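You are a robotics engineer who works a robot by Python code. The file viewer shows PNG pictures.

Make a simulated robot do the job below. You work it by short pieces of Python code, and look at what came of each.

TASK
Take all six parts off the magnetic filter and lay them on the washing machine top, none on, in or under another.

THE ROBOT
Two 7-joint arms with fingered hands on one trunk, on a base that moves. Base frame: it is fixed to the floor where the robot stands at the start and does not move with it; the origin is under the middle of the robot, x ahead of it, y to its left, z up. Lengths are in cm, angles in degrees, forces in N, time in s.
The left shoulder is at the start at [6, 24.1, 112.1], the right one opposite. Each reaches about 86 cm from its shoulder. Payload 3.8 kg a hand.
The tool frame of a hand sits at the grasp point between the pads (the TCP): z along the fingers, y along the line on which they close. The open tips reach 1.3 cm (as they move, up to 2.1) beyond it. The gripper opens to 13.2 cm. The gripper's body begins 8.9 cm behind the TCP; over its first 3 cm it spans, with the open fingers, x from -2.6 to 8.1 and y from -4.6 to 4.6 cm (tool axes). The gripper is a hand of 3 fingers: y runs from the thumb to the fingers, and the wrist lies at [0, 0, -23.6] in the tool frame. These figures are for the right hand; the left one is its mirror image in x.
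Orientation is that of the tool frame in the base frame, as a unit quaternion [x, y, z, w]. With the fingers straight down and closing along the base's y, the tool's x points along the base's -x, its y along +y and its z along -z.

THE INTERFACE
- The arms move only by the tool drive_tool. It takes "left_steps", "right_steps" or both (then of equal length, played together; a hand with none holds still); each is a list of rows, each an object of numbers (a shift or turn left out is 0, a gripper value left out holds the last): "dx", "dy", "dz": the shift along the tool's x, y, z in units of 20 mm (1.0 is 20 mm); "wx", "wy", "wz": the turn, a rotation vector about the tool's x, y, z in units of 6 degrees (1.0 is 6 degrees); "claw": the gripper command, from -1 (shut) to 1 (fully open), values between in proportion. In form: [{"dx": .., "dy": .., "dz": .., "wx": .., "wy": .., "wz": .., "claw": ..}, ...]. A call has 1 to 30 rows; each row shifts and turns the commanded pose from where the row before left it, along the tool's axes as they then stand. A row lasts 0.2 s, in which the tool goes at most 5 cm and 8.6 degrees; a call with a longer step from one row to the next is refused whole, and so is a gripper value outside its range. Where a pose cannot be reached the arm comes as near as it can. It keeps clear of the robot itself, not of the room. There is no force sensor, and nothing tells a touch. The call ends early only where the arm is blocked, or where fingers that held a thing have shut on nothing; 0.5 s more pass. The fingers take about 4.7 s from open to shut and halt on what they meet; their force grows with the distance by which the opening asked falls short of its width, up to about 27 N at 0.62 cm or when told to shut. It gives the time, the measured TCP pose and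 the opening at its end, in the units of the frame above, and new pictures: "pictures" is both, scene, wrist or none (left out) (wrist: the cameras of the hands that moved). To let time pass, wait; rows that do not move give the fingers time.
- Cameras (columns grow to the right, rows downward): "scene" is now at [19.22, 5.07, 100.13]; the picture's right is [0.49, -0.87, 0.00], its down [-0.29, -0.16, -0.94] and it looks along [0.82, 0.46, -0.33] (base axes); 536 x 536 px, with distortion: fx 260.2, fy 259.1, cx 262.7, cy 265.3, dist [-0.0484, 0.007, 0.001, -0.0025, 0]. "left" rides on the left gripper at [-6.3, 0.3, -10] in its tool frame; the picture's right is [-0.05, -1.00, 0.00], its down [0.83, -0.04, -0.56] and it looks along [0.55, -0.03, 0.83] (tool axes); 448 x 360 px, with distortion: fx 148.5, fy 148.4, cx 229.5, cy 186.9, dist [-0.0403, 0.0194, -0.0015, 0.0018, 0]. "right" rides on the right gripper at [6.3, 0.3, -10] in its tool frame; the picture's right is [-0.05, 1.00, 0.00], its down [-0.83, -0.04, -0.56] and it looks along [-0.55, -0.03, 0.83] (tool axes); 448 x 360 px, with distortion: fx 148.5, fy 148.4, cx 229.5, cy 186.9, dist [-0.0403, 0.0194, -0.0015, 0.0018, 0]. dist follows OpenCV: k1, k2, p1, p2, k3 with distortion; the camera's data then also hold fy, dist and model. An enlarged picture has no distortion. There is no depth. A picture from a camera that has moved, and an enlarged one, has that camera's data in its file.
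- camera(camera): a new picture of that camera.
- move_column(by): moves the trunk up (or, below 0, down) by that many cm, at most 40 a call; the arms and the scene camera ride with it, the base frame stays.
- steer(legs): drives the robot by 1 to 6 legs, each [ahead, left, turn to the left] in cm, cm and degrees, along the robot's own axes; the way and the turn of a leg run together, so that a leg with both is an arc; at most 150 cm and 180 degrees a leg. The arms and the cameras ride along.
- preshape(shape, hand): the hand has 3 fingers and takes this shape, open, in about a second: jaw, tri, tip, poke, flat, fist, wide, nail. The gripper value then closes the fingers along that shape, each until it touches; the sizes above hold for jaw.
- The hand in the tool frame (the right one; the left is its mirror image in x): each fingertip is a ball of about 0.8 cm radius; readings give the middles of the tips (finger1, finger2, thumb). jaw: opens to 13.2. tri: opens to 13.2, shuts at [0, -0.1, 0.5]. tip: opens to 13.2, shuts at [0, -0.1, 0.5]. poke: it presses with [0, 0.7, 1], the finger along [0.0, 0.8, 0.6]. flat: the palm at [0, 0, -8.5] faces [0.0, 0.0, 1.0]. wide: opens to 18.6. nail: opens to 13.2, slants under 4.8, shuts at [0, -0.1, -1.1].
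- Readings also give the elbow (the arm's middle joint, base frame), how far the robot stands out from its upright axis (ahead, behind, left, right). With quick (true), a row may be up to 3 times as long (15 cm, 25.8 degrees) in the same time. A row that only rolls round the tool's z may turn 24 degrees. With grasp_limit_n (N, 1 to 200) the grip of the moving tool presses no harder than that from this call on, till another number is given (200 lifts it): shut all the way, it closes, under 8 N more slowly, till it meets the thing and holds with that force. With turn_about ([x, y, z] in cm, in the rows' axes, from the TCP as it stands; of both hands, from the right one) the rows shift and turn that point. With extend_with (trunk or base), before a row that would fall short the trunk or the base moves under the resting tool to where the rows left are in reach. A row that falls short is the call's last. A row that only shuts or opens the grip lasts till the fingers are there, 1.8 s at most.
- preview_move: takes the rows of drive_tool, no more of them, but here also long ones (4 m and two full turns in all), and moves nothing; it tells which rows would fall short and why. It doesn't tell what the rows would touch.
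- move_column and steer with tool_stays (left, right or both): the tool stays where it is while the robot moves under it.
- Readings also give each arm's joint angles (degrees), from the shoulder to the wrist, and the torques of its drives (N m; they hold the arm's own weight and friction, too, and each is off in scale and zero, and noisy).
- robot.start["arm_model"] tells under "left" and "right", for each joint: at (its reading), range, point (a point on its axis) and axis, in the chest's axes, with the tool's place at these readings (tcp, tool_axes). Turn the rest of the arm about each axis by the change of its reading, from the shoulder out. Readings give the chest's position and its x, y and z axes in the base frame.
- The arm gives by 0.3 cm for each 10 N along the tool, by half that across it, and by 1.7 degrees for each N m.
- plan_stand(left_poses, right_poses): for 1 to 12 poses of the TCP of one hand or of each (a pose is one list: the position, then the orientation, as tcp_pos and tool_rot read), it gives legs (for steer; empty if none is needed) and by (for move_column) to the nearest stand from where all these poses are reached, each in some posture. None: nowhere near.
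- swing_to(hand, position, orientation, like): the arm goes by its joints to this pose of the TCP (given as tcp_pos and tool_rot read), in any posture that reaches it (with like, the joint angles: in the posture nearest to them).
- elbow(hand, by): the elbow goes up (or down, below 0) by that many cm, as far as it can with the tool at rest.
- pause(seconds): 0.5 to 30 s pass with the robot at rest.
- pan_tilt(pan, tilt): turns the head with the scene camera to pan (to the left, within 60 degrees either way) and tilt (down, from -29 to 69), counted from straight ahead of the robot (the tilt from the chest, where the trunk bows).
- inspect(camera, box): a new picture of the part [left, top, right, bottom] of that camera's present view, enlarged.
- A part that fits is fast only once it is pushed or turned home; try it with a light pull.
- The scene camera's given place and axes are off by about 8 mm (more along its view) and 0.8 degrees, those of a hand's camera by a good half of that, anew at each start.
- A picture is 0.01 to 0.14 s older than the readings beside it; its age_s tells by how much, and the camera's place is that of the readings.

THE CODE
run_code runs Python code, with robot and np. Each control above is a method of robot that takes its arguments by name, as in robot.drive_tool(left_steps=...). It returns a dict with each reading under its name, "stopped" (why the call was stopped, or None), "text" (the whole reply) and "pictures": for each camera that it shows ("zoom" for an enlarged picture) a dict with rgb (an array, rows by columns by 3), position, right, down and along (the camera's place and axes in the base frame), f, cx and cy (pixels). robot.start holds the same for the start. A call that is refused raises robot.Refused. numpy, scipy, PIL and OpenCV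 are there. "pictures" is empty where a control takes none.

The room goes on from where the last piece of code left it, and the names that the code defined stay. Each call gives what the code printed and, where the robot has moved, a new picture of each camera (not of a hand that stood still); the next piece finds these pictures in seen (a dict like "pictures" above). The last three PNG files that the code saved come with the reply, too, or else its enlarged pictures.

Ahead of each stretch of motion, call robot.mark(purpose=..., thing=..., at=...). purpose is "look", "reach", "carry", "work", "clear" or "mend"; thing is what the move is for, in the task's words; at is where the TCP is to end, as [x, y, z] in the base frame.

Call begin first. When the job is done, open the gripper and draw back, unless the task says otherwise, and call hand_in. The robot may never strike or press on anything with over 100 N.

Request:
begin()

```text
The code runs in /workdir/runs/start0.
time: 0.0
left_tcp_pos: [32.13, 38.52, 115.79]
left_tool_rot: [0.0, 1.0, 0.0, 0.0]
left_opening: 13.19
left_shape: jaw
left_fingertips: [[-1.24, 7.41, 0.53], [1.25, 7.4, 0.5], [0.0, -7.47, 0.41]]
left_joint angles: [50.1, 117.5, 4.6, 109.8, -52.0, 110.5, -54.3]
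left_joint torques: [6.49, 14.61, 3.56, -1.53, 0.01, 0.02, -0.06]
left_elbow: [8.69, 52.36, 127.35]
right_tcp_pos: [37.2, 1.67, 110.01]
right_tool_rot: [0.0, 1.0, 0.001, 0.0]
right_opening: 13.18
right_shape: jaw
right_fingertips: [[1.24, 7.36, 0.49], [-1.13, 7.38, 0.47], [0.0, -7.45, 0.38]]
right_joint angles: [118.9, 35.3, -51.7, 101.5, 108.0, -111.4, 8.1]
right_joint torques: [10.25, 5.42, 7.19, -2.85, -0.24, -0.02, 0.22]
right_elbow: [38.2, -26.04, 122.0]
trunk travel left (down, up): [-42.3, 5.8]
robot x, y, heading: [0.01, 0.02, -0.0]
stands out: [45.2, 28.0, 60.2, 32.1]
chest position: [2.38, -0.0, 112.68]
chest axes: [[0.9378, 0.0, -0.3471], [0.0, 1.0, 0.0], [0.3471, 0.0, 0.9378]]
head pan, tilt: [29.4, 19.2]
at 0 s; pictures: scene, right, left
```

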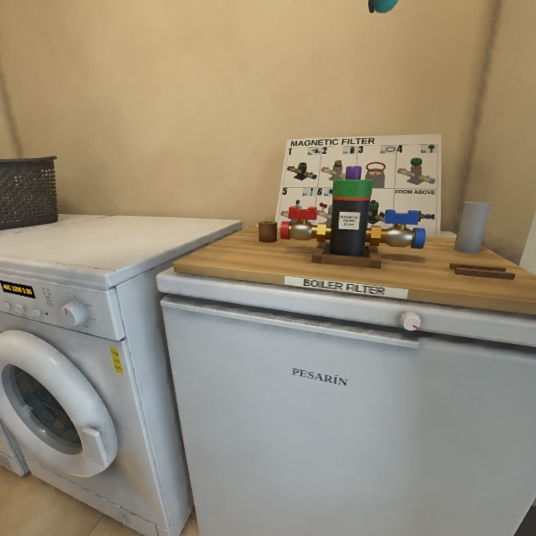

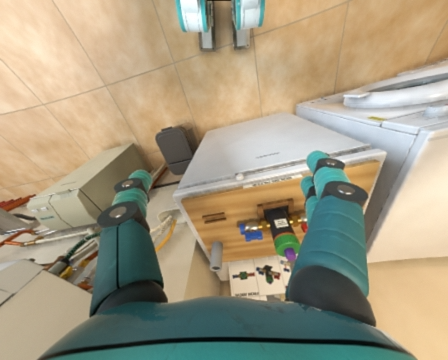

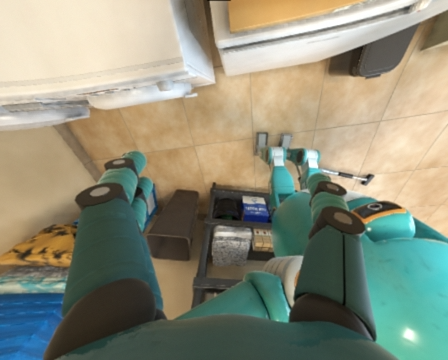

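```python
from PIL import Image
import json
def sv(r,name,key='zoom'):
    Image.fromarray(r['pictures'][key]['rgb']).save(name)
r=robot.inspect(camera='scene',box=[270,125,450,245]); sv(r,'a.png')
print(r['text']); print({k:(v if k!='rgb' else v.shape) for k,v in r['pictures']['zoom'].items()})
r=robot.inspect(camera='scene',box=[250,150,450,310]); sv(r,'b.png')
print(robot.start.keys())
print(robot.start['arm_model'])
```

```text
2.84 times; it has an f, cx and cy of its own
{'position': array([ 19.22,   5.07, 100.13]), 'right': array([ 0.4911, -0.8711,  0.    ]), 'down': array([-0.2858, -0.1611, -0.9446]), 'along': array([ 0.8229,  0.4639, -0.3281]), 'f': 738.2, 'cx': -20.8, 'cy': 505.9, 'age_s': 0.029, 'rgb': (536, 536, 3)}
dict_keys(['stopped', 'text', 'time', 'left_tcp_pos', 'left_tool_rot', 'left_opening', 'left_shape', 'left_fingertips', 'left_joint angles', 'left_joint torques', 'left_elbow', 'right_tcp_pos', 'right_tool_rot', 'right_opening', 'right_shape', 'right_fingertips', 'right_joint angles', 'right_joint torques', 'right_elbow', 'trunk travel left (down, up)', 'robot x, y, heading', 'stands out', 'chest position', 'chest axes', 'head pan, tilt', 'pictures', 'arm_model'])
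{'left': {'at': [50.08, 117.54, 4.55, 109.82, -52.02, 110.47, -54.32], 'range': [[-66.0, 170.0], [-23.0, 147.0], [-147.0, 147.0], [2.0, 144.0], [-164.0, 164.0], [-115.0, 115.0], [-172.0, 172.0]], 'point': [[2.0, 17.39, 0.0], [3.56, 24.07, 0.7], [2.23, 32.83, 4.58], [0.84, 52.52, 15.91], [6.67, 49.58, 23.44], [18.66, 38.53, 35.43], [20.57, 38.53, 30.27]], 'axis': [[0.0, -0.9553, -0.2955], [0.6417, -0.2266, 0.7327], [0.1379, -0.9057, -0.4009], [0.803, 0.3391, -0.4901], [-0.5922, 0.5464, -0.5923], [0.5468, 0.8124, 0.2026], [-0.3473, -0.0001, 0.9378]], 'slides': [False, False, False, False, False, False, False], 'tcp': [26.87, 38.53, 13.27], 'tool_axes': [[-0.9378, 0.0, -0.3473], [-0.0001, 1.0, 0.0001], [0.3473, 0.0001, -0.9378]]}, 'right': {'at': [118.88, 35.28, -51.66, 101.49, 107.96, -111.44, 8.13], 'range': [[-66.0, 170.0], [-23.0, 147.0], [-147.0, 147.0], [2.0, 144.0], [-164.0, 164.0], [-115.0, 115.0], [-172.0, 172.0]], 'point': [[2.0, -17.39, 0.0], [3.79, -23.4, 2.89], [11.84, -24.95, 8.02], [30.37, -25.9, 21.2], [30.34, -17.06, 25.81], [25.28, 1.59, 31.82], [27.19, 1.59, 26.67]], 'axis': [[0.0, -0.9553, 0.2955], [0.483, -0.2588, -0.8365], [0.8324, -0.1609, 0.5304], [-0.5475, -0.3879, 0.7415], [-0.2504, 0.9214, 0.2971], [0.9284, 0.1415, 0.3437], [0.3472, 0.0, -0.9378]], 'slides': [False, False, False, False, False, False, False], 'tcp': [33.48, 1.59, 9.66], 'tool_axes': [[-0.9378, 0.0, -0.3472], [0.0, 1.0, -0.0001], [0.3472, 0.0, -0.9378]]}}
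at 0 s; pictures: a.png, b.png
```

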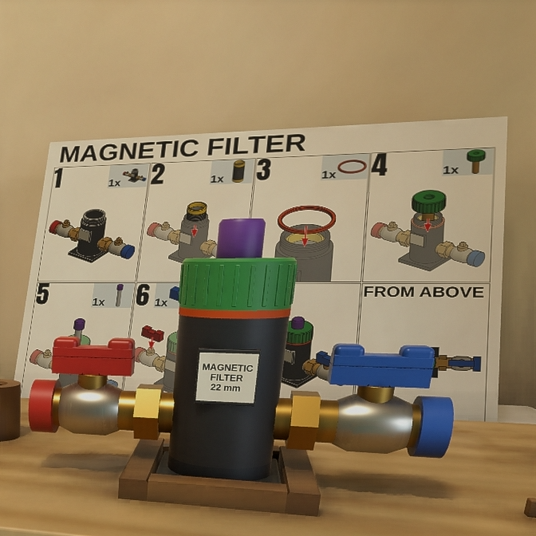

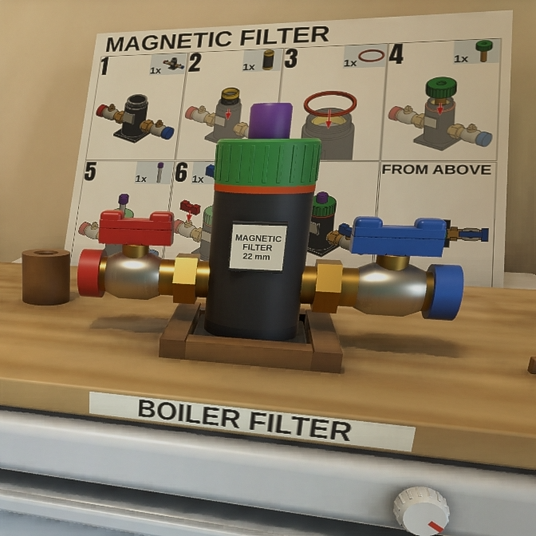

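```python
r=robot.inspect(camera='scene',box=[280,135,365,200]); sv(r,'a.png')
r=robot.inspect(camera='scene',box=[355,135,445,200]); sv(r,'b.png')
r=robot.inspect(camera='scene',box=[272,170,355,250]); sv(r,'c.png')
```

```text
at 0 s; pictures: a.png, b.png, c.png
```

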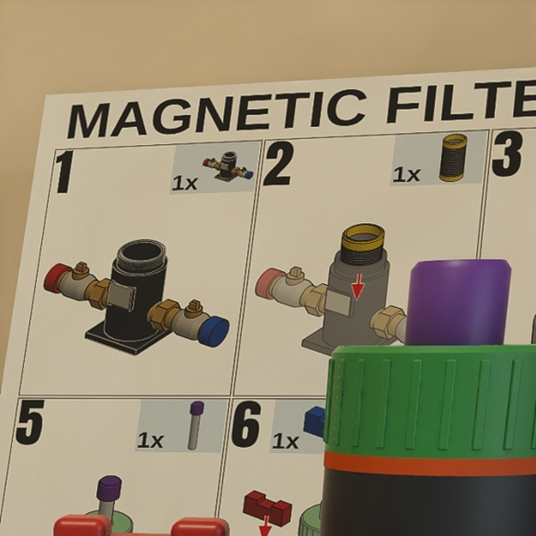

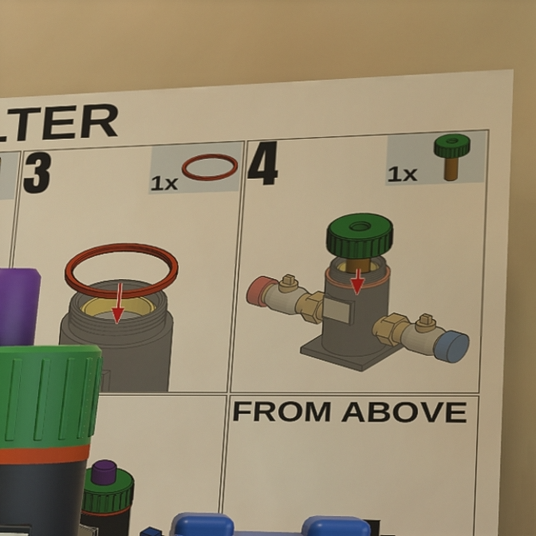

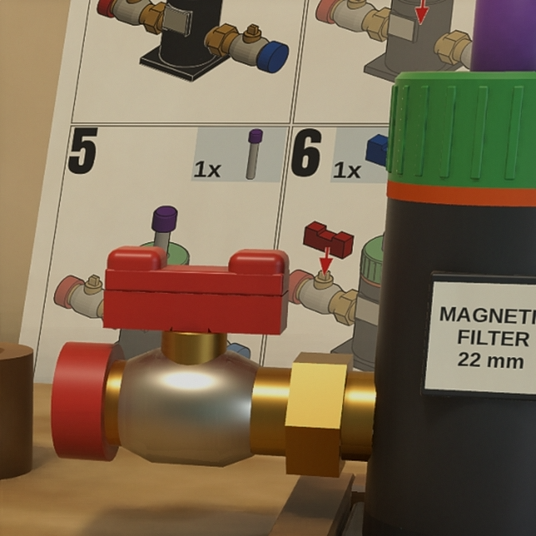

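```python
r=robot.inspect(camera='right',box=[220,195,320,300]); sv(r,'a.png')
r=robot.inspect(camera='scene',box=[430,185,536,300]); sv(r,'b.png')
r=robot.inspect(camera='scene',box=[0,130,270,330]); sv(r,'c.png')
```

```text
at 0 s; pictures: a.png, b.png, c.png
```

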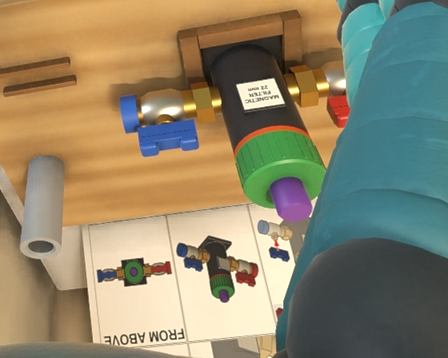

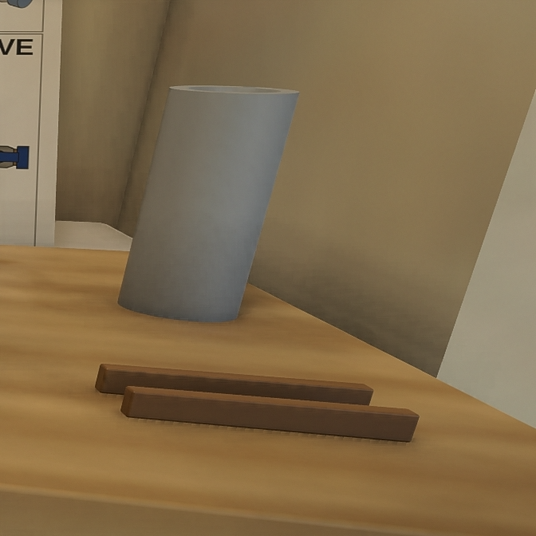

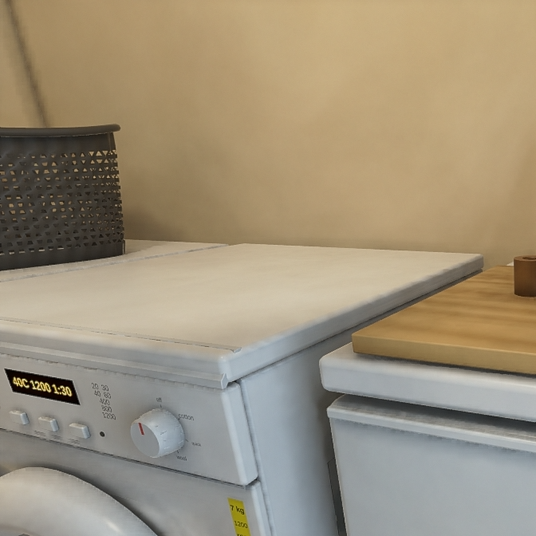

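```python
import cv2
from scipy.spatial.transform import Rotation as Rot
for k,p in robot.start['pictures'].items(): print(k,{a:(b if a!='rgb' else b.shape) for a,b in p.items()})
def ray(p,u,v):
    if 'dist' in p and p['dist'] is not None:
        K=np.array([[p['f'],0,p['cx']],[0,p.get('fy',p['f']),p['cy']],[0,0,1.]])
        x,y=cv2.undistortPointsIter(np.array([[[u,v]]],float),K,np.array(p['dist'],float),None,None,(3,100,1e-9))[0,0]
    else: x,y=(u-p['cx'])/p['f'],(v-p['cy'])/p['f']
    d=np.array(p['along'])+x*np.array(p['right'])+y*np.array(p['down'])
    return np.array(p['position'],float),d/np.linalg.norm(d)
def proj(p,P):
    P=np.atleast_2d(np.array(P,float))-np.array(p['position'])
    c=np.stack([P@p['right'],P@p['down'],P@p['along']],1)
    if 'dist' in p and p['dist'] is not None:
        K=np.array([[p['f'],0,p['cx']],[0,p.get('fy',p['f']),p['cy']],[0,0,1.]])
        return cv2.projectPoints(c,np.zeros(3),np.zeros(3),K,np.array(p['dist'],float))[0][:,0]
    return c[:,:2]/c[:,2:]*p['f']+[p['cx'],p['cy']]
def tri(*rays):
    A=np.zeros((3,3));b=np.zeros(3)
    for o,d in rays:
        M=np.eye(3)-np.outer(d,d);A+=M;b+=M@o
    P=np.linalg.solve(A,b)
    return P,[round(float(np.linalg.norm(np.cross(P-o,d))),2) for o,d in rays]
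def onz(p,u,v,z):
    o,d=ray(p,u,v);return o+d*(z-o[2])/d[2]
def zoom(cam,box,name=None):
    p=robot.inspect(camera=cam,box=[int(round(b)) for b in box])['pictures']['zoom']
    if name: Image.fromarray(p['rgb']).save(name)
    return p
np.set_printoptions(precision=2,suppress=True)
zs=zoom('scene',[250,150,450,310]); zr=zoom('right',[220,195,320,300])
for n,a,b in [('knob top',(271,104),(296,205)),('label',(258,246),(261,95)),('frameFL top',(159,339),(299,10)),('frameFR top',(343,354),(179,32)),('blue cap',(447,291),(128,114)),('blue handle top',(399,222),(169,146))]:
    print(n,tri(ray(zs,*a),ray(zr,*b)))
zl=zoom('left',[150,0,330,130],'a.png')
zr2=zoom('right',[280,60,448,260],'b.png')
zr3=zoom('right',[160,150,310,300],'c.png')
```

```text
scene {'position': array([ 19.22,   5.07, 100.13]), 'right': array([ 0.4911, -0.8711,  0.    ]), 'down': array([-0.2858, -0.1611, -0.9446]), 'along': array([ 0.8229,  0.4639, -0.3281]), 'f': 260.2, 'cx': 262.7, 'cy': 265.3, 'fy': 259.1, 'dist': array([-0.0484,  0.007 ,  0.001 , -0.0025,  0.    ]), 'model': 'radial', 'age_s': 0.029, 'rgb': (536, 536, 3)}
right {'position': array([ 30.78,   1.97, 120.34]), 'right': array([0.0528, 0.9987, 0.0019]), 'down': array([ 0.8307, -0.045 ,  0.555 ]), 'along': array([ 0.5543, -0.0277, -0.8318]), 'f': 148.5, 'cx': 229.5, 'cy': 186.9, 'fy': 148.4, 'dist': array([-0.0403,  0.0194, -0.0015,  0.0018,  0.    ]), 'model': 'radial', 'age_s': 0.021, 'rgb': (360, 448, 3)}
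left {'position': array([ 38.39,  38.83, 125.67]), 'right': array([ 0.0514, -0.9986, -0.0011]), 'down': array([-0.8303, -0.0433,  0.5555]), 'along': array([-0.5549, -0.0277, -0.8314]), 'f': 148.5, 'cx': 229.5, 'cy': 186.9, 'fy': 148.4, 'dist': array([-0.0403,  0.0194, -0.0015,  0.0018,  0.    ]), 'model': 'radial', 'age_s': 0.019, 'rgb': (360, 448, 3)}
knob top (array([ 62.29,  13.82, 101.7 ]), [0.33, 0.33])
label (array([60.45, 13.44, 93.81]), [0.46, 0.46])
frameFL top (array([56.68, 17.75, 88.35]), [0.31, 0.31])
frameFR top (array([58.22,  7.85, 88.6 ]), [0.45, 0.45])
blue cap (array([64.98,  3.31, 91.3 ]), [0.49, 0.49])
blue handle top (array([64.4 ,  6.36, 95.18]), [0.43, 0.43])
at 0 s; pictures: a.png, b.png, c.png
```

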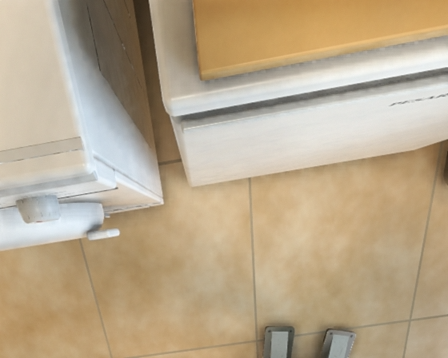

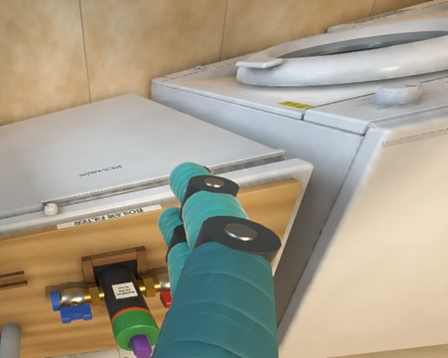

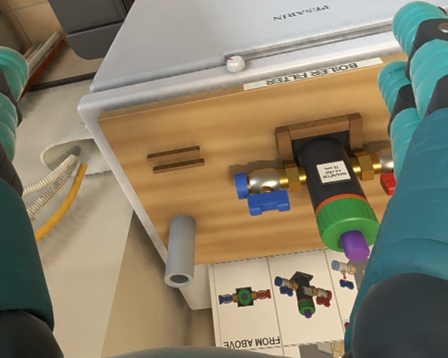

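```python
zc=zoom('scene',[0,130,270,330])
print('board FL',tri(ray(zc,353,334),ray(zr2,301,183),ray(zl,200,73)))
print('washer FR top',tri(ray(zc,228,358),ray(zr2,378,129),ray(zl,97,181)))
print('washer FR floor',tri(ray(zr2,151,81),ray(zl,163,204)))
for z in (84,85,86):
    print(z,[onz(zc,*q,z) for q in [(228,358),(482,255),(240,244),(0,317),(0,283)]])
S=robot.start['pictures']
for z in (86.5,87,87.5):
    print(z,[onz(zr3,*q,z) for q in [(98,118),(380,62)]], onz(zr2,301,183,z))
for k in ['left','right']: Image.fromarray(S[k]['rgb']).resize((1344,1080),Image.BICUBIC).save(k+'.png')
```

```text
board FL (array([48.03, 39.08, 86.13]), [0.36, 0.15, 0.43])
washer FR top (array([41.45, 47.89, 84.21]), [0.47, 0.35, 0.79])
washer FR floor (array([42.02, 49.05,  1.15]), [0.76, 0.76])
84 [array([42.3, 48.5, 84. ]), array([100.44,  59.87,  84.  ]), array([ 86.04, 116.18,  84.  ]), array([37.13, 84.18, 84.  ]), array([ 43.92, 108.55,  84.  ])]
85 [array([40.87, 45.81, 85.  ]), array([95.4 , 56.47, 85.  ]), array([ 81.9 , 109.29,  85.  ]), array([36.02, 79.27, 85.  ]), array([ 42.39, 102.14,  85.  ])]
86 [array([39.44, 43.12, 86.  ]), array([90.37, 53.07, 86.  ]), array([ 77.76, 102.4 ,  86.  ]), array([34.91, 74.37, 86.  ]), array([40.85, 95.72, 86.  ])]
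86.5 [array([ 57.22, -13.54,  86.5 ]), array([51.  , 19.86, 86.5 ])] [48.   38.82 86.5 ]
87 [array([ 56.83, -13.31,  87.  ]), array([50.7, 19.6, 87. ])] [47.74 38.28 87.  ]
87.5 [array([ 56.44, -13.08,  87.5 ]), array([50.4 , 19.33, 87.5 ])] [47.49 37.73 87.5 ]
at 0 s; pictures: left.png, right.png
```

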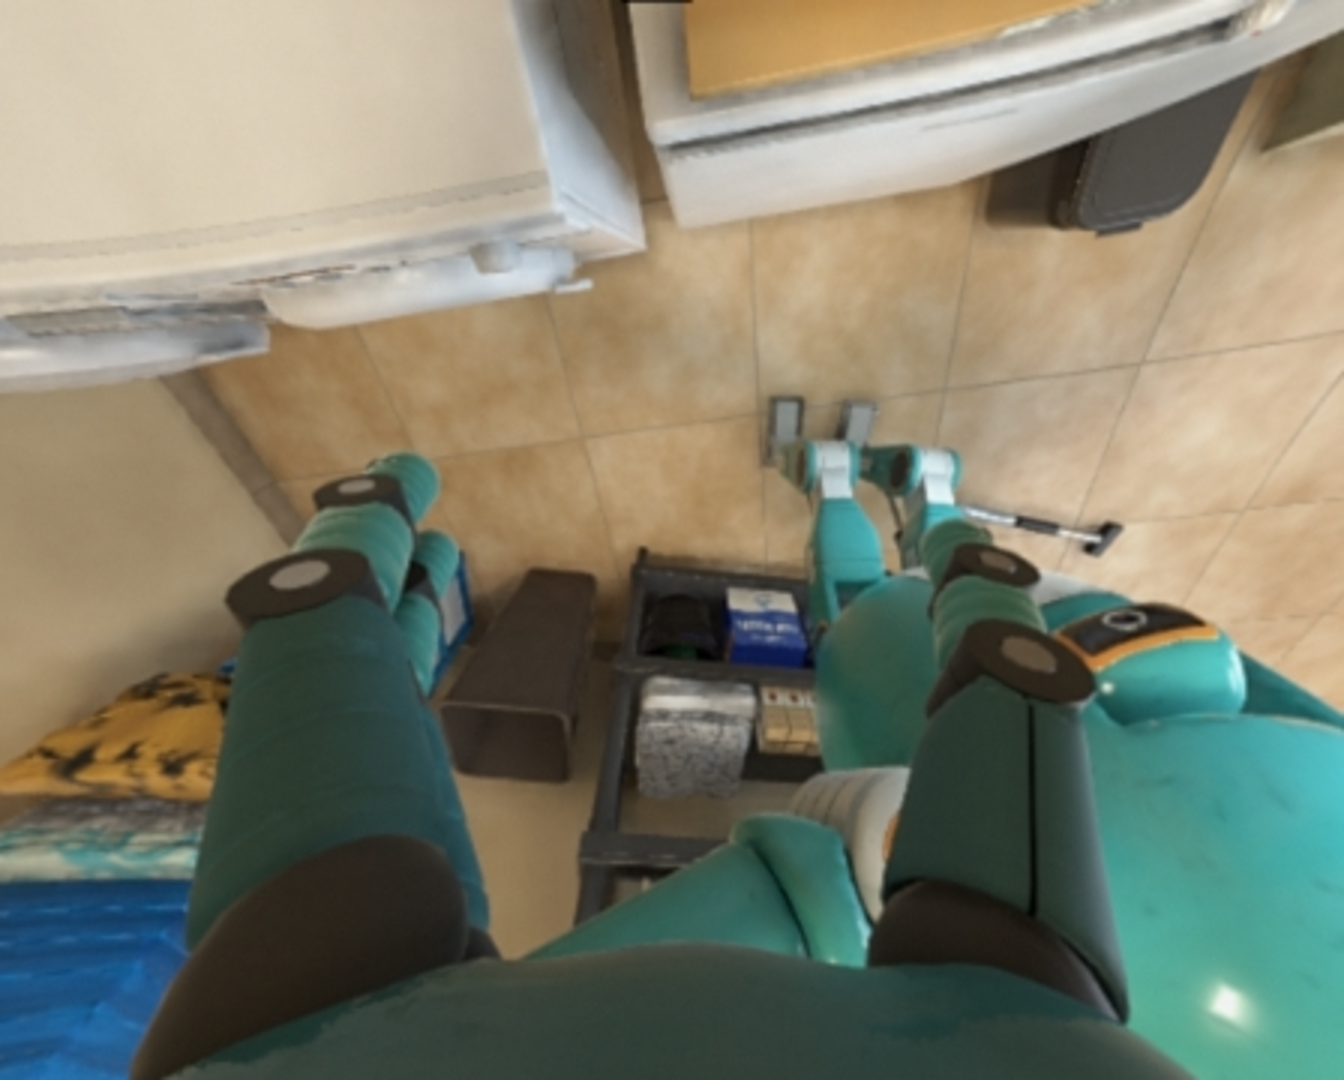

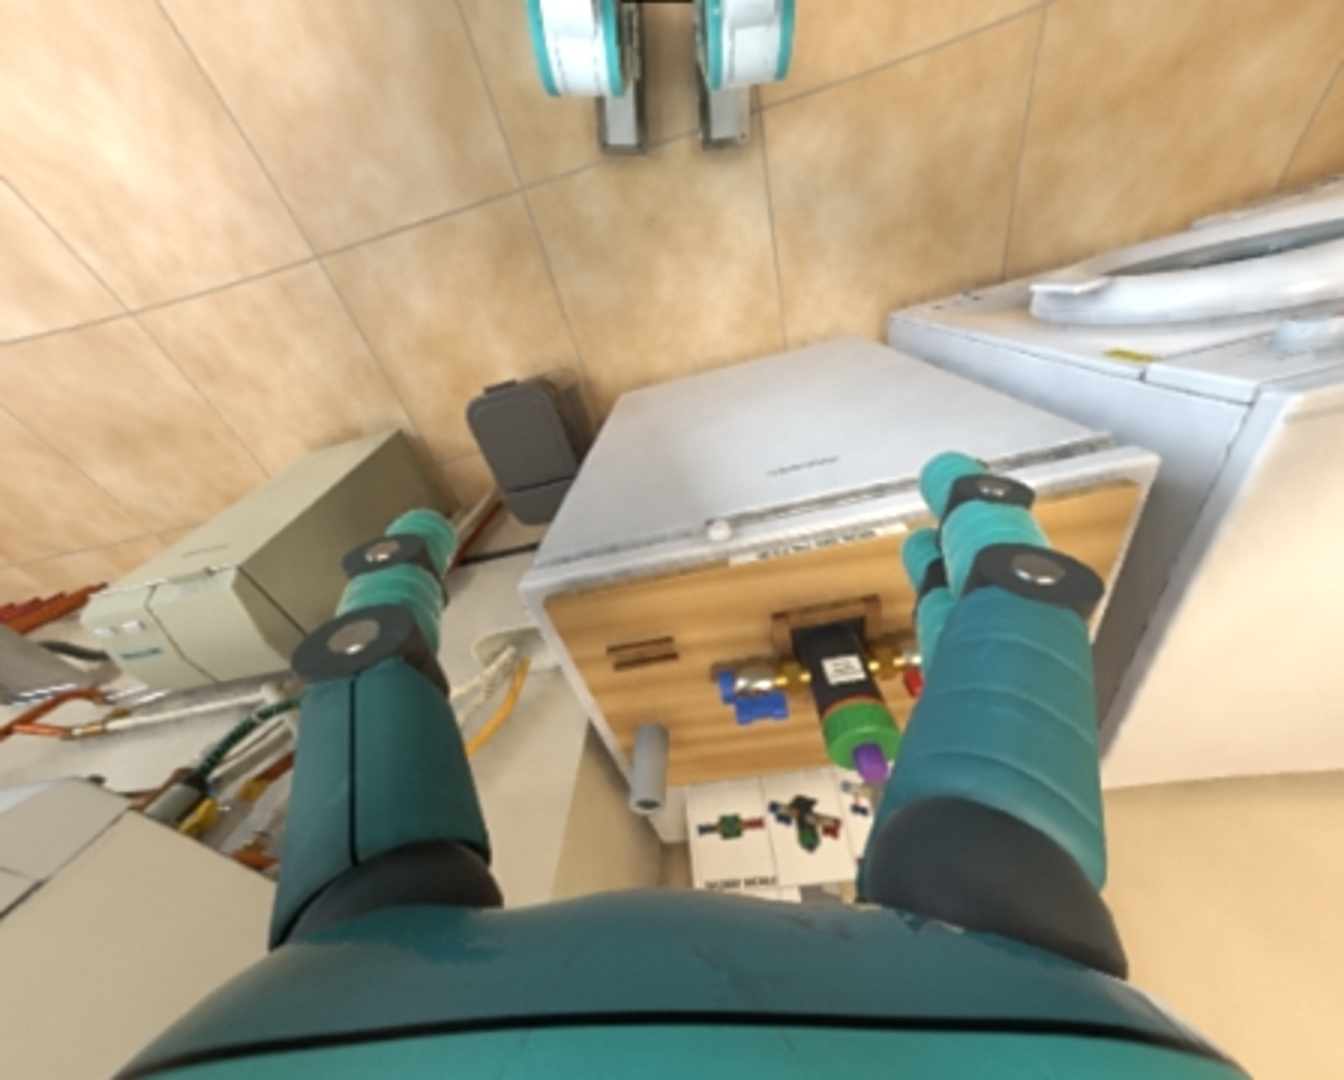

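```python
p=zoom('scene',[355,152,395,192],'a.png'); print(p['f'])
z1=zoom('scene',[305,160,405,270],'b.png'); print(z1['f'])
z2=zoom('scene',[362,190,437,265],'c.png'); print(z2['f'])
```

```text
3289.9
1230.7
1750.9
at 0 s; pictures: a.png, b.png, c.png
```

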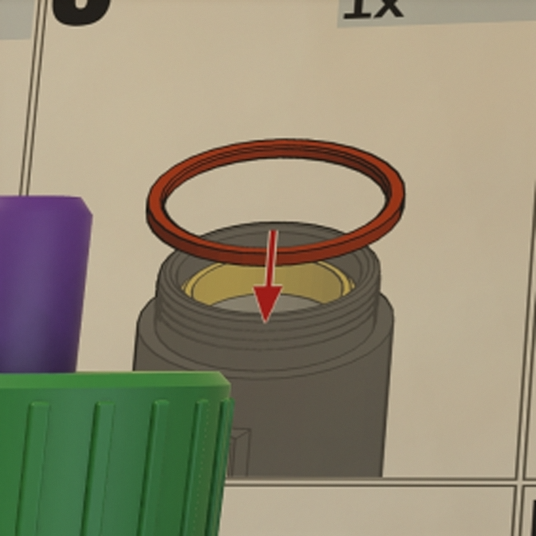

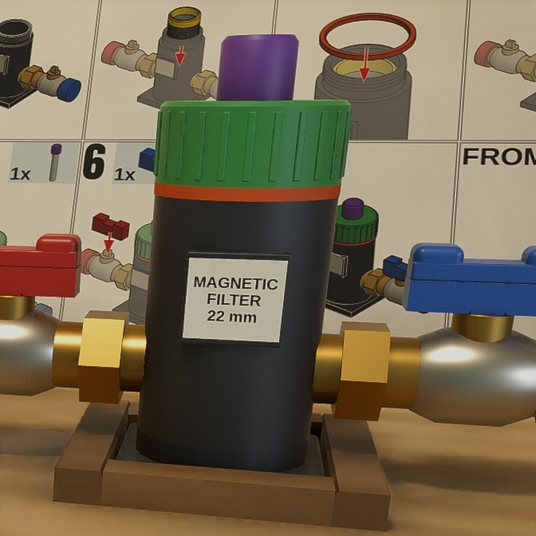

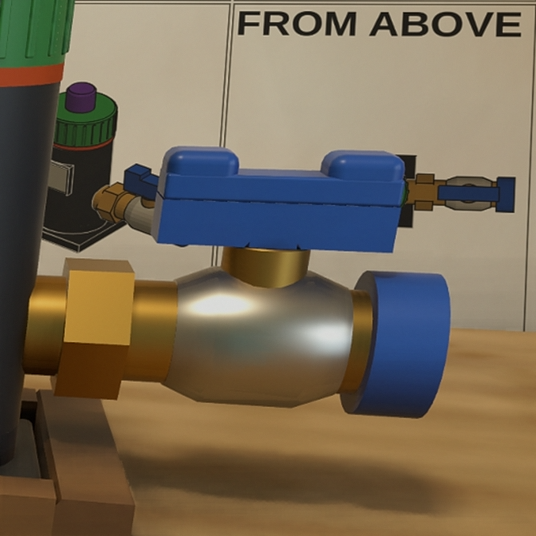

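```python
p=zoom('scene',[322,140,362,180],'a.png'); print(p['f'])
z3=zoom('right',[232,195,312,265],'b.png'); print(z3['f'])
p=zoom('scene',[400,140,440,185],'c.png'); print(p['f'])
```

```text
3311.0
744.1
2885.5
at 0 s; pictures: a.png, b.png, c.png
```

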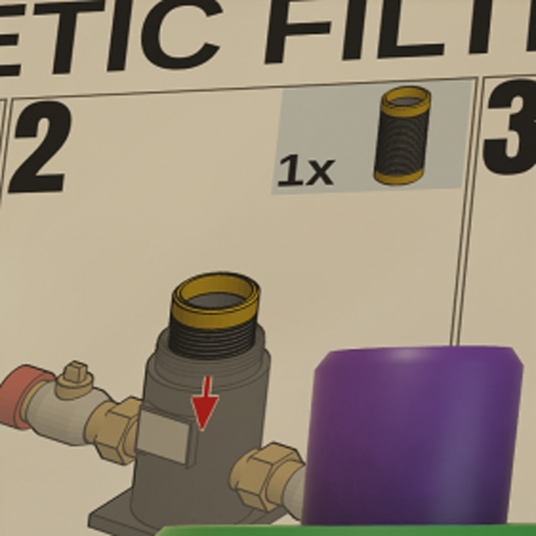

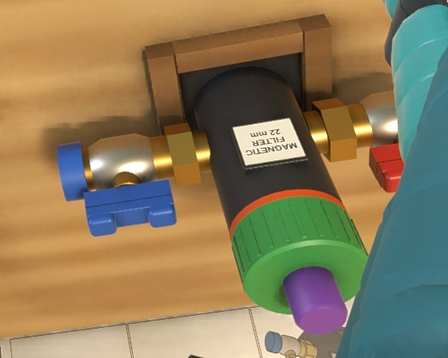

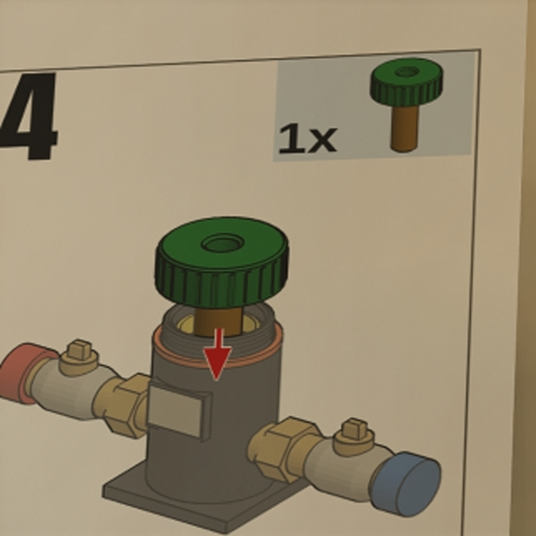

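```python
from scipy.optimize import least_squares
AM=robot.start['arm_model']
def fk(h,q):
    m=AM[h];R=np.eye(3);t=np.zeros(3);pts=[]
    for i in range(7):
        a=np.array(m['axis'][i]);a/=np.linalg.norm(a);p=np.array(m['point'][i])
        pts.append(R@p+t)
        Ri=Rot.from_rotvec(a*np.radians(q[i]-m['at'][i])).as_matrix()
        t=t+R@(p-Ri@p);R=R@Ri
    return R@np.array(m['tcp'])+t,R@np.array(m['tool_axes']).T,np.array(pts)
def chest_of(r): return np.array(r['chest position']),np.array(r['chest axes']).T
def ik(h,P,R,ch,q0,w=0.003):
    cp,cR=ch;Pc=cR.T@(np.array(P)-cp);Rc=cR.T@R
    lo,hi=np.array(AM[h]['range']).T
    def f(q):
        p,r,_=fk(h,q)
        return np.r_[p-Pc,Rot.from_matrix(r@Rc.T).as_rotvec()*30,w*(q-q0),0.3*((q-(lo+hi)/2)/((hi-lo)/2))**8]
    s=least_squares(f,np.clip(q0,lo+1,hi-1),bounds=(lo,hi))
    p,r,pts=fk(h,s.x)
    return s.x,np.linalg.norm(s.fun[:6]),cR@pts[3]+cp
def Rz(a): return Rot.from_euler('z',a,degrees=True).as_matrix()
def Ry(a): return Rot.from_euler('y',a,degrees=True).as_matrix()
def Rx(a): return Rot.from_euler('x',a,degrees=True).as_matrix()
D0=np.diag([-1.,1,-1])
def ori(yaw,tilt=0,roll=0): # fingers down, tipped by tilt toward heading yaw
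    return Rz(yaw)@Ry(-tilt)@D0@Rz(roll)
# measurements
for n,a,b in [('frameFL top',(z1,54,469),(z3,325,16)),('frameFR top',(z1,389,494),(z3,146,50)),('label',(z1,234,299),(z3,268,141)),('blue low L',(z2,156,243),(z3,169,181)),('blue low R',(z2,393,252),(z3,84,195))]:
    print(n,tri(ray(*a),ray(*b)))
print('knob top',tri(ray(z1,260,36),ray(z3,321,313)))
def atd(p,u,v,C):
    o,d=ray(p,u,v); n=np.r_[np.array(C[:2])-o[:2],0];n/=np.linalg.norm(n)
    return o+d*((np.r_[C[:2],0]-o)@n)/(d@n)
C=[62.8,14.2]
for n,a,b in [('knob',(219,70),(297,70)),('cap',(158,140),(347,140)),('body',(152,215),(335,215))]:
    A,B=atd(z1,*a,C),atd(z1,*b,C);print(n,(A+B)/2,np.linalg.norm(A-B))
for n,a in [('cap top',(255,101)),('cap bot',(247,187)),('ring bot',(246,201)),('body bot',(222,467))]: print(n,atd(z1,*a,[59.8,13.6]))
print('feet',onz(S['right'],208,50,2),'knee',onz(S['right'],195,31,40))
cp,cR=chest_of(robot.start)
for st in [(17,12,10,4),(15,12,10,4),(18,10,15,4),(14,14,0,4)]:
    ch=(Rz(st[2])@cp+[st[0],st[1],st[3]],Rz(st[2])@cR);print(st)
    q=np.array(AM['left']['at'])
    for n,P,R in [('red',[61.5,21.5,94.7],ori(100)),('blue',[64.2,6.7,94.7],ori(100)),('blue up',[64.2,6.7,106],ori(100)),('mag up',[62.8,14,112],ori(10)),('lay',[53,66,87],ori(20,78)),('place',[60,60,86],ori(100)),('place2',[52,82,86],ori(100))]:
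        q,e,el=ik('left',P,R,ch,q);print('  ',n,q.round(0),round(e,2),el.round(0))
```

```text
frameFL top (array([56.81, 17.72, 88.26]), [0.26, 0.26])
frameFR top (array([58.38,  7.88, 88.58]), [0.41, 0.41])
label (array([60.36, 13.4 , 93.75]), [0.4, 0.4])
blue low L (array([63.73,  8.62, 93.27]), [0.45, 0.45])
blue low R (array([64.52,  3.95, 93.34]), [0.5, 0.5])
knob top (array([ 62.57,  13.81, 101.72]), [0.3, 0.3])
knob [ 62.94  13.55 100.62] 2.3897363390803545
cap [62.94 13.53 98.46] 5.890879265808074
body [62.94 13.56 96.05] 5.8191793939958805
cap top [59.94 12.95 99.71]
cap bot [59.95 12.9  97.18]
ring bot [59.95 12.89 96.76]
body bot [59.98 12.73 88.14]
feet [10.4  -9.79  2.  ] knee [ 11.3  -10.33  40.  ]
(17, 12, 10, 4)
   red [-64. 147.  90. 117. -81.  63.  73.] 12.41 [ 37.  59. 126.]
   blue [-62. 147.  90. 123. -81.  52.  79.] 23.9 [ 37.  59. 127.]
   blue up [-47. 147.  90. 118. -67.  58.  77.] 22.51 [ 36.  57. 132.]
   mag up [-41. 147.  90. 112. -60.  69. -18.] 16.69 [ 35.  57. 134.]
   lay [  -4.   17.   26.  122. -146.   26.  -98.] 0.01 [ 5. 45. 87.]
   place [  51.   62.  -17.   91. -114.  103.   23.] 0.01 [ 31.  64. 104.]
   place2 [  44.   77.  -14.   60. -105.   91.  -13.] 0.0 [ 26.  68. 110.]
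(15, 12, 10, 4)
   red [-64. 147.  90. 115. -81.  63.  71.] 13.31 [ 35.  59. 126.]
   blue [-62. 147.  90. 121. -81.  52.  78.] 24.69 [ 35.  59. 126.]
   blue up [-48. 147.  90. 117. -67.  58.  75.] 23.33 [ 34.  57. 131.]
   mag up [-42. 147.  90. 111. -61.  68. -20.] 17.58 [ 33.  57. 133.]
   lay [  -0.   16.   26.  120. -148.   28.  -98.] 0.01 [ 5. 45. 86.]
   place [  54.   59.  -18.   86. -116.  104.   21.] 0.01 [ 31.  63. 104.]
   place2 [  51.   74.  -17.   55. -107.   92.  -15.] 0.0 [ 26.  67. 109.]
(18, 10, 15, 4)
   red [-63. 147.  90. 119. -81.  62.  70.] 13.58 [ 34.  59. 126.]
   blue [-61. 147.  90. 125. -81.  52.  77.] 24.85 [ 34.  58. 127.]
   blue up [-46. 147.  90. 120. -66.  57.  74.] 23.4 [ 33.  57. 132.]
   mag up [-40. 147.  90. 114. -59.  67. -21.] 17.63 [ 32.  56. 134.]
   lay [  -1.   23.   22.  118. -145.   25.  -96.] 0.01 [ 5. 45. 88.]
   place [  57.   58.  -21.   85. -116.  103.   19.] 0.01 [ 31.  62. 104.]
   place2 [  58.   71.  -23.   50. -109.   92.  -19.] 0.0 [ 27.  65. 110.]
(14, 14, 0, 4)
   red [-65. 147.  90. 112. -80.  67.  77.] 8.92 [ 42.  57. 125.]
   blue [-64. 147.  90. 116. -81.  56.  83.] 20.55 [ 42.  57. 126.]
   blue up [-50. 147.  90. 112. -68.  63.  80.] 19.34 [ 41.  56. 131.]
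   mag up [-44. 147.  90. 106. -62.  74. -14.] 13.59 [ 40.  55. 133.]
   lay [  -9.    9.   34.  125. -147.   26.  -99.] 0.01 [ 5. 45. 87.]
   place [  37.   68.   -6.   95. -111.  102.   27.] 0.01 [ 31.  66. 104.]
   place2 [  19.   80.    7.   66. -102.   90.   -9.] 0.0 [ 25.  70. 110.]
at 0 s; pictures: none, as the robot has not moved
```

```python
def follow(h,q,ch,poses,verbose=True):
    cp,cR=ch;p,r,_=fk(h,q);P0=cR@p+cp;R0=cR@r
    for n,P,R in poses:
        P=np.array(P,float);rv=Rot.from_matrix(R@R0.T).as_rotvec()
        N=int(max(np.linalg.norm(P-P0)/4,np.degrees(np.linalg.norm(rv))/10,1))+1;em=0
        for s in np.arange(1,N+1)/N:
            q,e,el=ik(h,P0+s*(P-P0),Rot.from_rotvec(rv*s).as_matrix()@R0,ch,q,w=0.01);em=max(em,e)
        if verbose: print('  ',n,q.round(0),round(em,2),el.round(0))
        P0,R0=P,R
    return q
for st in [(17,12,10,4),(14,12,10,4),(16,8,10,4),(14,14,0,4)]:
    ch=(Rz(st[2])@cp+[st[0],st[1],st[3]],Rz(st[2])@cR);print(st)
    follow('left',np.array(AM['left']['at']),ch,[('red',[61.5,21.5,94.7],ori(-80)),('place',[55,80,86],ori(-30)),('blue up',[64.2,6.7,106],ori(-80)),('blue',[64.2,6.7,94.7],ori(-80)),('mag up',[62.8,14,112],ori(-80)),('lay',[53,66,87],ori(20,78)),('mag up',[62.8,14,112],ori(10)),('side',[62.8,14,99],ori(-45,70)),('side up',[62.8,14,108],ori(-45,70)),('lay cap',[62,62,88],ori(-45,-20))])
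print(robot.plan_stand(left_poses=[list(P)+list(Rot.from_matrix(R).as_quat()) for P,R in [([64.2,6.7,94.7],ori(-80)),([62.8,14,112],ori(-20)),([53,66,87],ori(20,78)),([55,80,86],ori(-30))]])['text'])
```

```text
(17, 12, 10, 4)
   red [ -64.  147.   90.  117.  -81.   63. -107.] 12.41 [ 37.  59. 126.]
   place [ -66.  146.   22.   47.  -16.   58. -162.] 9.75 [ 35.  61. 123.]
   blue up [ -47.  147.   90.  118.  -67.   59. -103.] 22.51 [ 36.  57. 132.]
   blue [ -62.  147.   90.  123.  -81.   53. -101.] 23.9 [ 37.  59. 127.]
   mag up [ -41.  147.   90.  112.  -60.   69. -108.] 22.18 [ 35.  57. 134.]
   lay [  -6.   21.   23.  122. -153.   24.  -87.] 12.48 [ 4. 47. 88.]
   mag up [126.  30. -67.  80. -74. 103. -10.] 2.39 [ 50.  40. 128.]
   side [  70.   52.  -61.  133. -164.   45.  -34.] 0.03 [ 40.  59. 105.]
   side up [  78.   53.  -50.  137. -146.   54.  -39.] 0.01 [ 42.  58. 108.]
   lay cap [  89.   68.  -75.   76.  -97.   96. -117.] 0.01 [ 39.  62. 116.]
(14, 12, 10, 4)
   red [ -64.  147.   90.  114.  -81.   62. -110.] 13.77 [ 34.  59. 126.]
   place [ -66.  147.   25.   46.  -19.   58. -158.] 11.18 [ 33.  61. 123.]
   blue up [ -49.  147.   90.  116.  -68.   58. -106.] 23.76 [ 33.  57. 131.]
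   blue [ -62.  147.   90.  120.  -81.   52. -103.] 25.1 [ 34.  59. 126.]
   mag up [ -43.  147.   90.  110.  -61.   68. -110.] 23.4 [ 32.  57. 133.]
   lay [  -1.   20.   23.  119. -156.   26.  -88.] 13.85 [ 4. 47. 87.]
   mag up [126.  27. -67.  71. -77. 104. -16.] 1.2 [ 48.  39. 128.]
   side [  74.   52.  -63.  127. -162.   40.  -34.] 0.02 [ 38.  58. 106.]
   side up [  82.   54.  -54.  131. -145.   48.  -39.] 0.01 [ 40.  58. 110.]
   lay cap [  94.   63.  -81.   66.  -94.   94. -121.] 0.01 [ 39.  60. 117.]
(16, 8, 10, 4)
   red [ -65.  147.   90.  113.  -80.   66. -111.] 10.26 [ 36.  55. 126.]
   place [ -66.  147.   15.   44.   -8.   57. -167.] 7.73 [ 34.  57. 123.]
   blue up [ -48.  147.   90.  116.  -67.   61. -106.] 20.11 [ 35.  53. 131.]
   blue [ -63.  147.   90.  120.  -81.   55. -104.] 21.42 [ 36.  55. 126.]
   mag up [ -42.  147.   90.  109.  -61.   72. -111.] 19.74 [ 34.  53. 133.]
   lay [  -5.   30.   23.  115. -153.   20.  -80.] 10.31 [ 3. 48. 90.]
   mag up [123.  35. -66.  82. -75. 104. -13.] 0.24 [ 49.  39. 128.]
   side [  68.   60.  -59.  132. -160.   37.  -36.] 0.02 [ 36.  58. 106.]
   side up [  77.   62.  -50.  136. -141.   44.  -40.] 0.01 [ 38.  58. 111.]
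   lay cap [  91.   68.  -78.   67.  -96.   94. -125.] 0.01 [ 39.  58. 116.]
(14, 14, 0, 4)
   red [ -65.  147.   90.  112.  -80.   67. -103.] 8.92 [ 42.  57. 125.]
   place [ -63.  130.   28.   57.  -31.   55. -153.] 6.18 [ 34.  65. 124.]
   blue up [ -50.  147.   90.  112.  -68.   63. -100.] 19.33 [ 41.  56. 131.]
   blue [-64. 147.  90. 116. -81.  56. -97.] 20.55 [ 42.  57. 126.]
   mag up [ -44.  147.   90.  106.  -62.   74. -104.] 18.86 [ 40.  55. 133.]
   lay [ -10.   12.   32.  125. -152.   24.  -91.] 9.34 [ 4. 47. 88.]
   mag up [123.  38. -68.  81. -75. 103.  -7.] 3.7 [ 52.  41. 128.]
   side [  61.   55.  -51.  134. -164.   49.  -36.] 0.06 [ 41.  59. 103.]
   side up [  69.   55.  -40.  138. -147.   60.  -41.] 0.01 [ 44.  58. 106.]
   lay cap [  75.   77.  -60.   81.  -99.   99. -114.] 0.01 [ 39.  64. 115.]
legs: [[15.0, 15.0, 0.0], [0.0, 0.0, -15.0]]
by: 0.0
at 0 s; pictures: scene
```

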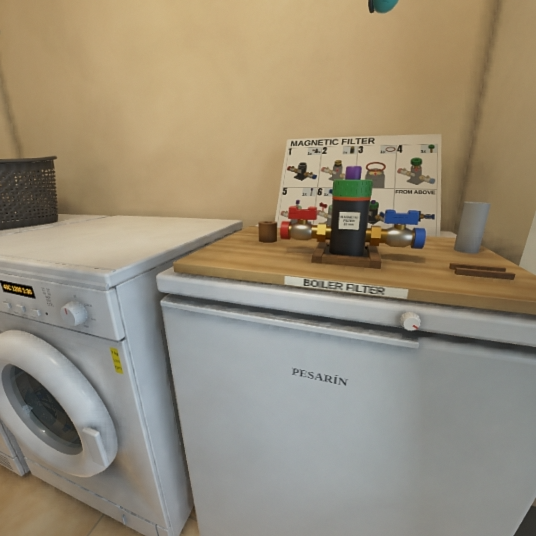

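```python
QG=np.array([100,50,-60,90,-90,100,-60.])
for st in [(17,12,10,5),(16,10,5,5),(16,13,0,5),(15,15,-10,5),(16,12,5,0)]:
    ch=(Rz(st[2])@cp+[st[0],st[1],st[3]],Rz(st[2])@cR);print(st)
    follow('left',QG,ch,[('red',[61.5,21.5,94.7],ori(-80)),('place',[55,80,86],ori(-30)),('blue up',[64.2,6.7,106],ori(-80)),('blue',[64.2,6.7,94.7],ori(-80)),('mag up',[62.8,14,112],ori(-20)),('lay',[53,66,87],ori(20,78)),('mag up',[62.8,14,106],ori(10)),('side',[62.8,14,99],ori(-45,70)),('side up',[62.8,14,108],ori(-45,70)),('lay cap',[62,62,88],ori(-45,-20))])
```

```text
(17, 12, 10, 5)
   red [103.  40. -71. 100. -91.  91. -98.] 0.0 [ 50.  49. 118.]
   place [  74.   86.  -73.   60.  -76.   72. -140.] 0.01 [ 29.  67. 118.]
   blue up [ 125.   18.  -74.   69.  -77.   94. -101.] 0.01 [ 51.  33. 127.]
   blue [116.  16. -81.  73. -83.  84. -99.] 0.0 [ 52.  34. 121.]
   mag up [132.  33. -79.  81. -66.  93. -43.] 0.0 [ 49.  40. 133.]
   lay [  -5.   18.   25.  120. -148.   24.  -96.] 3.09 [ 4. 46. 89.]
   mag up [116.  29. -65.  85. -83. 101.  -7.] 2.03 [ 51.  41. 124.]
   side [  67.   51.  -59.  132. -164.   44.  -37.] 0.03 [ 39.  58. 104.]
   side up [  74.   51.  -48.  136. -147.   55.  -42.] 0.01 [ 42.  58. 107.]
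   lay cap [  87.   67.  -72.   76.  -99.   96. -117.] 0.01 [ 39.  62. 116.]
(16, 10, 5, 5)
   red [ 99.  49. -69. 105. -91.  91. -98.] 0.0 [ 50.  49. 118.]
   place [  69.   90.  -73.   55.  -70.   71. -146.] 0.01 [ 31.  65. 118.]
   blue up [122.  27. -74.  77. -78.  95. -98.] 0.01 [ 52.  34. 127.]
   blue [113.  25. -81.  80. -85.  84. -96.] 0.0 [ 53.  34. 121.]
   mag up [130.  42. -79.  87. -67.  94. -41.] 0.0 [ 50.  41. 132.]
   lay [ -10.   22.   27.  118. -150.   19.  -87.] 2.15 [ 4. 47. 91.]
   mag up [112.  38. -63.  91. -83. 102.  -6.] 1.76 [ 52.  41. 123.]
   side [  61.   59.  -54.  135. -164.   42.  -36.] 0.03 [ 38.  58. 105.]
   side up [  68.   60.  -42.  139. -145.   52.  -41.] 0.01 [ 41.  58. 108.]
   lay cap [  80.   74.  -66.   76. -100.   96. -119.] 0.01 [ 39.  61. 116.]
(16, 13, 0, 5)
   red [ 98.  51. -68. 108. -91.  92. -92.] 0.0 [ 52.  50. 118.]
   place [  64.  101.  -77.   69.  -64.   63. -141.] 0.01 [ 31.  68. 122.]
   blue up [121.  29. -73.  78. -78.  95. -94.] 0.01 [ 54.  35. 126.]
   blue [113.  27. -80.  81. -85.  85. -92.] 0.0 [ 55.  35. 121.]
   mag up [129.  44. -79.  89. -67.  94. -36.] 0.0 [ 52.  42. 132.]
   lay [ -14.   13.   32.  123. -147.   20.  -94.] 4.65 [ 4. 46. 90.]
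   mag up [113.  40. -64.  93. -82. 101.  -1.] 4.1 [ 54.  42. 124.]
   side [  52.   53.  -45.  138. -164.   50.  -43.] 0.06 [ 40.  58. 100.]
   side up [  60.   51.  -33.  142. -147.   64.  -47.] 0.02 [ 44.  56. 103.]
   lay cap [  66.   78.  -50.   85. -102.  101. -114.] 0.01 [ 39.  64. 114.]
(15, 15, -10, 5)
   red [ 93.  61. -65. 114. -91.  92. -86.] 0.0 [ 55.  51. 118.]
   place [  62.  113.  -92.   77.  -50.   52. -145.] 0.01 [ 34.  67. 126.]
   blue up [118.  39. -72.  85. -79.  96. -87.] 0.01 [ 58.  36. 126.]
   blue [109.  37. -79.  88. -86.  86. -86.] 0.0 [ 58.  36. 120.]
   mag up [127.  53. -78.  95. -67.  95. -30.] 0.0 [ 55.  43. 132.]
   lay [ -22.    6.   37.  126. -147.   16.  -92.] 5.48 [ 4. 46. 92.]
   mag up [-52. 147.  90. 107. -68.  76.  -5.] 7.93 [ 49.  51. 131.]
   side [ -66.  142.   78.  136. -164.   46.    5.] 6.37 [ 49.  55. 126.]
   side up [ -66.  136.   85.  140. -164.   46.    4.] 4.48 [ 46.  58. 127.]
   lay cap [ -52.  131.   35.   85.  -68.   68. -115.] 0.03 [ 44.  60. 128.]
(16, 12, 5, 0)
   red [106.  47. -68. 103. -85.  94. -96.] 0.0 [ 50.  49. 116.]
   place [  76.   96.  -76.   64.  -70.   74. -140.] 0.01 [ 29.  67. 117.]
   blue up [ 130.   24.  -76.   69.  -71.   96. -101.] 0.01 [ 51.  33. 125.]
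   blue [121.  24. -83.  76. -77.  85. -97.] 0.0 [ 53.  34. 120.]
   mag up [139.  38. -84.  78. -59.  95. -45.] 0.0 [ 48.  40. 131.]
   lay [ 142.  147. -147.  125. -164.   21.  -25.] 9.79 [  6.  64. 110.]
   mag up [142.  39. -99.  85. -54.  81. -16.] 7.79 [ 47.  40. 132.]
   side [  81.   63.  -67.  138. -164.   46.  -20.] 0.06 [ 43.  59. 108.]
   side up [  90.   65.  -56.  139. -143.   50.  -27.] 0.01 [ 44.  59. 113.]
   lay cap [  94.   78.  -80.   81.  -91.   96. -116.] 0.01 [ 39.  63. 116.]
at 0 s; pictures: none, as the robot has not moved
```

```python
robot.mark(purpose='reach',thing='magnetic filter',at=[42,55.5,115.8])
r=robot.steer(legs=[[17.5,10.5,10]])
print(r['stopped'])
r=robot.pan_tilt(pan=8,tilt=19)
print(r['text']); last=r
```

```text
None
time: 3.3
left_tcp_pos: [41.33, 55.38, 115.72]
left_tool_rot: [-0.087, 0.996, 0.0, 0.0]
left_opening: 13.19
left_shape: jaw
left_fingertips: [[-1.24, 7.41, 0.53], [1.25, 7.4, 0.5], [0.0, -7.47, 0.41]]
left_joint angles: [50.1, 117.5, 4.6, 109.8, -52.0, 110.5, -54.3]
left_joint torques: [6.27, 14.59, 3.44, -1.51, 0.02, 0.04, -0.07]
left_elbow: [15.81, 65.08, 127.37]
right_tcp_pos: [52.73, 20.01, 110.06]
right_tool_rot: [-0.087, 0.996, 0.0, 0.0]
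right_opening: 13.18
right_shape: jaw
right_fingertips: [[1.24, 7.36, 0.49], [-1.13, 7.38, 0.47], [0.0, -7.45, 0.38]]
right_joint angles: [118.9, 35.3, -51.7, 101.5, 108.0, -111.4, 8.1]
right_joint torques: [10.33, 5.21, 7.2, -2.97, -0.24, -0.02, 0.23]
right_elbow: [58.66, -6.83, 122.18]
trunk travel left (down, up): [-42.3, 5.8]
robot x, y, heading: [16.46, 12.03, 9.9]
stands out: [45.2, 28.0, 60.2, 32.1]
chest position: [18.68, 12.31, 112.71]
chest axes: [[0.9236, 0.1629, -0.3471], [-0.1736, 0.9848, 0.0], [0.3419, 0.0603, 0.9378]]
head pan, tilt: [8.0, 18.9]
at 3 s; pictures: scene, right, left
```

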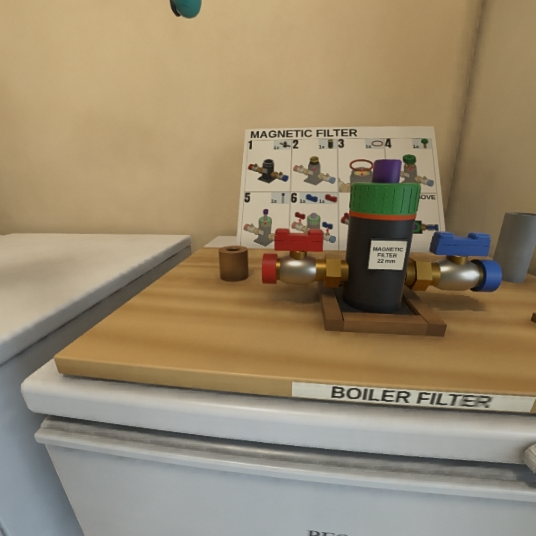

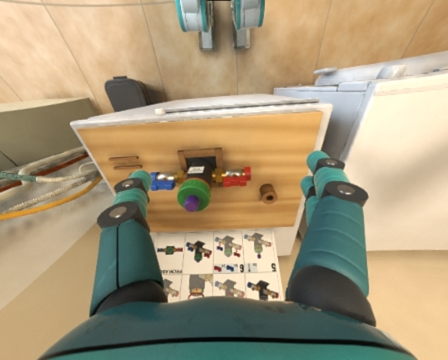

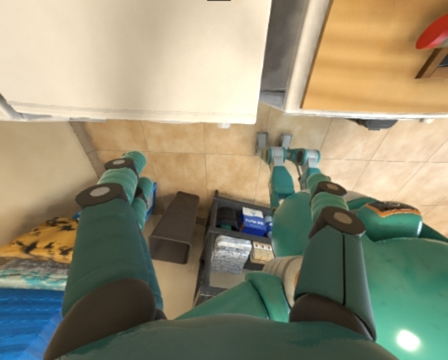

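```python
S2=dict(seen)
y1=zoom('scene',[255,130,510,385],'a.png')
y2=zoom('right',[143,135,258,227],'b.png')
y3=zoom('scene',[236,150,346,260],'c.png')
for p in (y1,y2): print({a:b for a,b in p.items() if a!='rgb'})
```

```text
{'position': array([ 36.2 ,  16.96, 100.18]), 'right': array([ 0.31, -0.95,  0.  ]), 'down': array([-0.31, -0.1 , -0.95]), 'along': array([ 0.9 ,  0.29, -0.32]), 'f': 513.9, 'cx': 15.3, 'cy': 285.6, 'age_s': 0.048}
{'position': array([ 46.37,  19.34, 120.18]), 'right': array([-0.12,  0.99,  0.  ]), 'down': array([0.83, 0.1 , 0.56]), 'along': array([ 0.55,  0.07, -0.83]), 'f': 568.6, 'cx': 337.9, 'cy': 201.5, 'age_s': 0.04}
at 3 s; pictures: a.png, b.png, c.png
```

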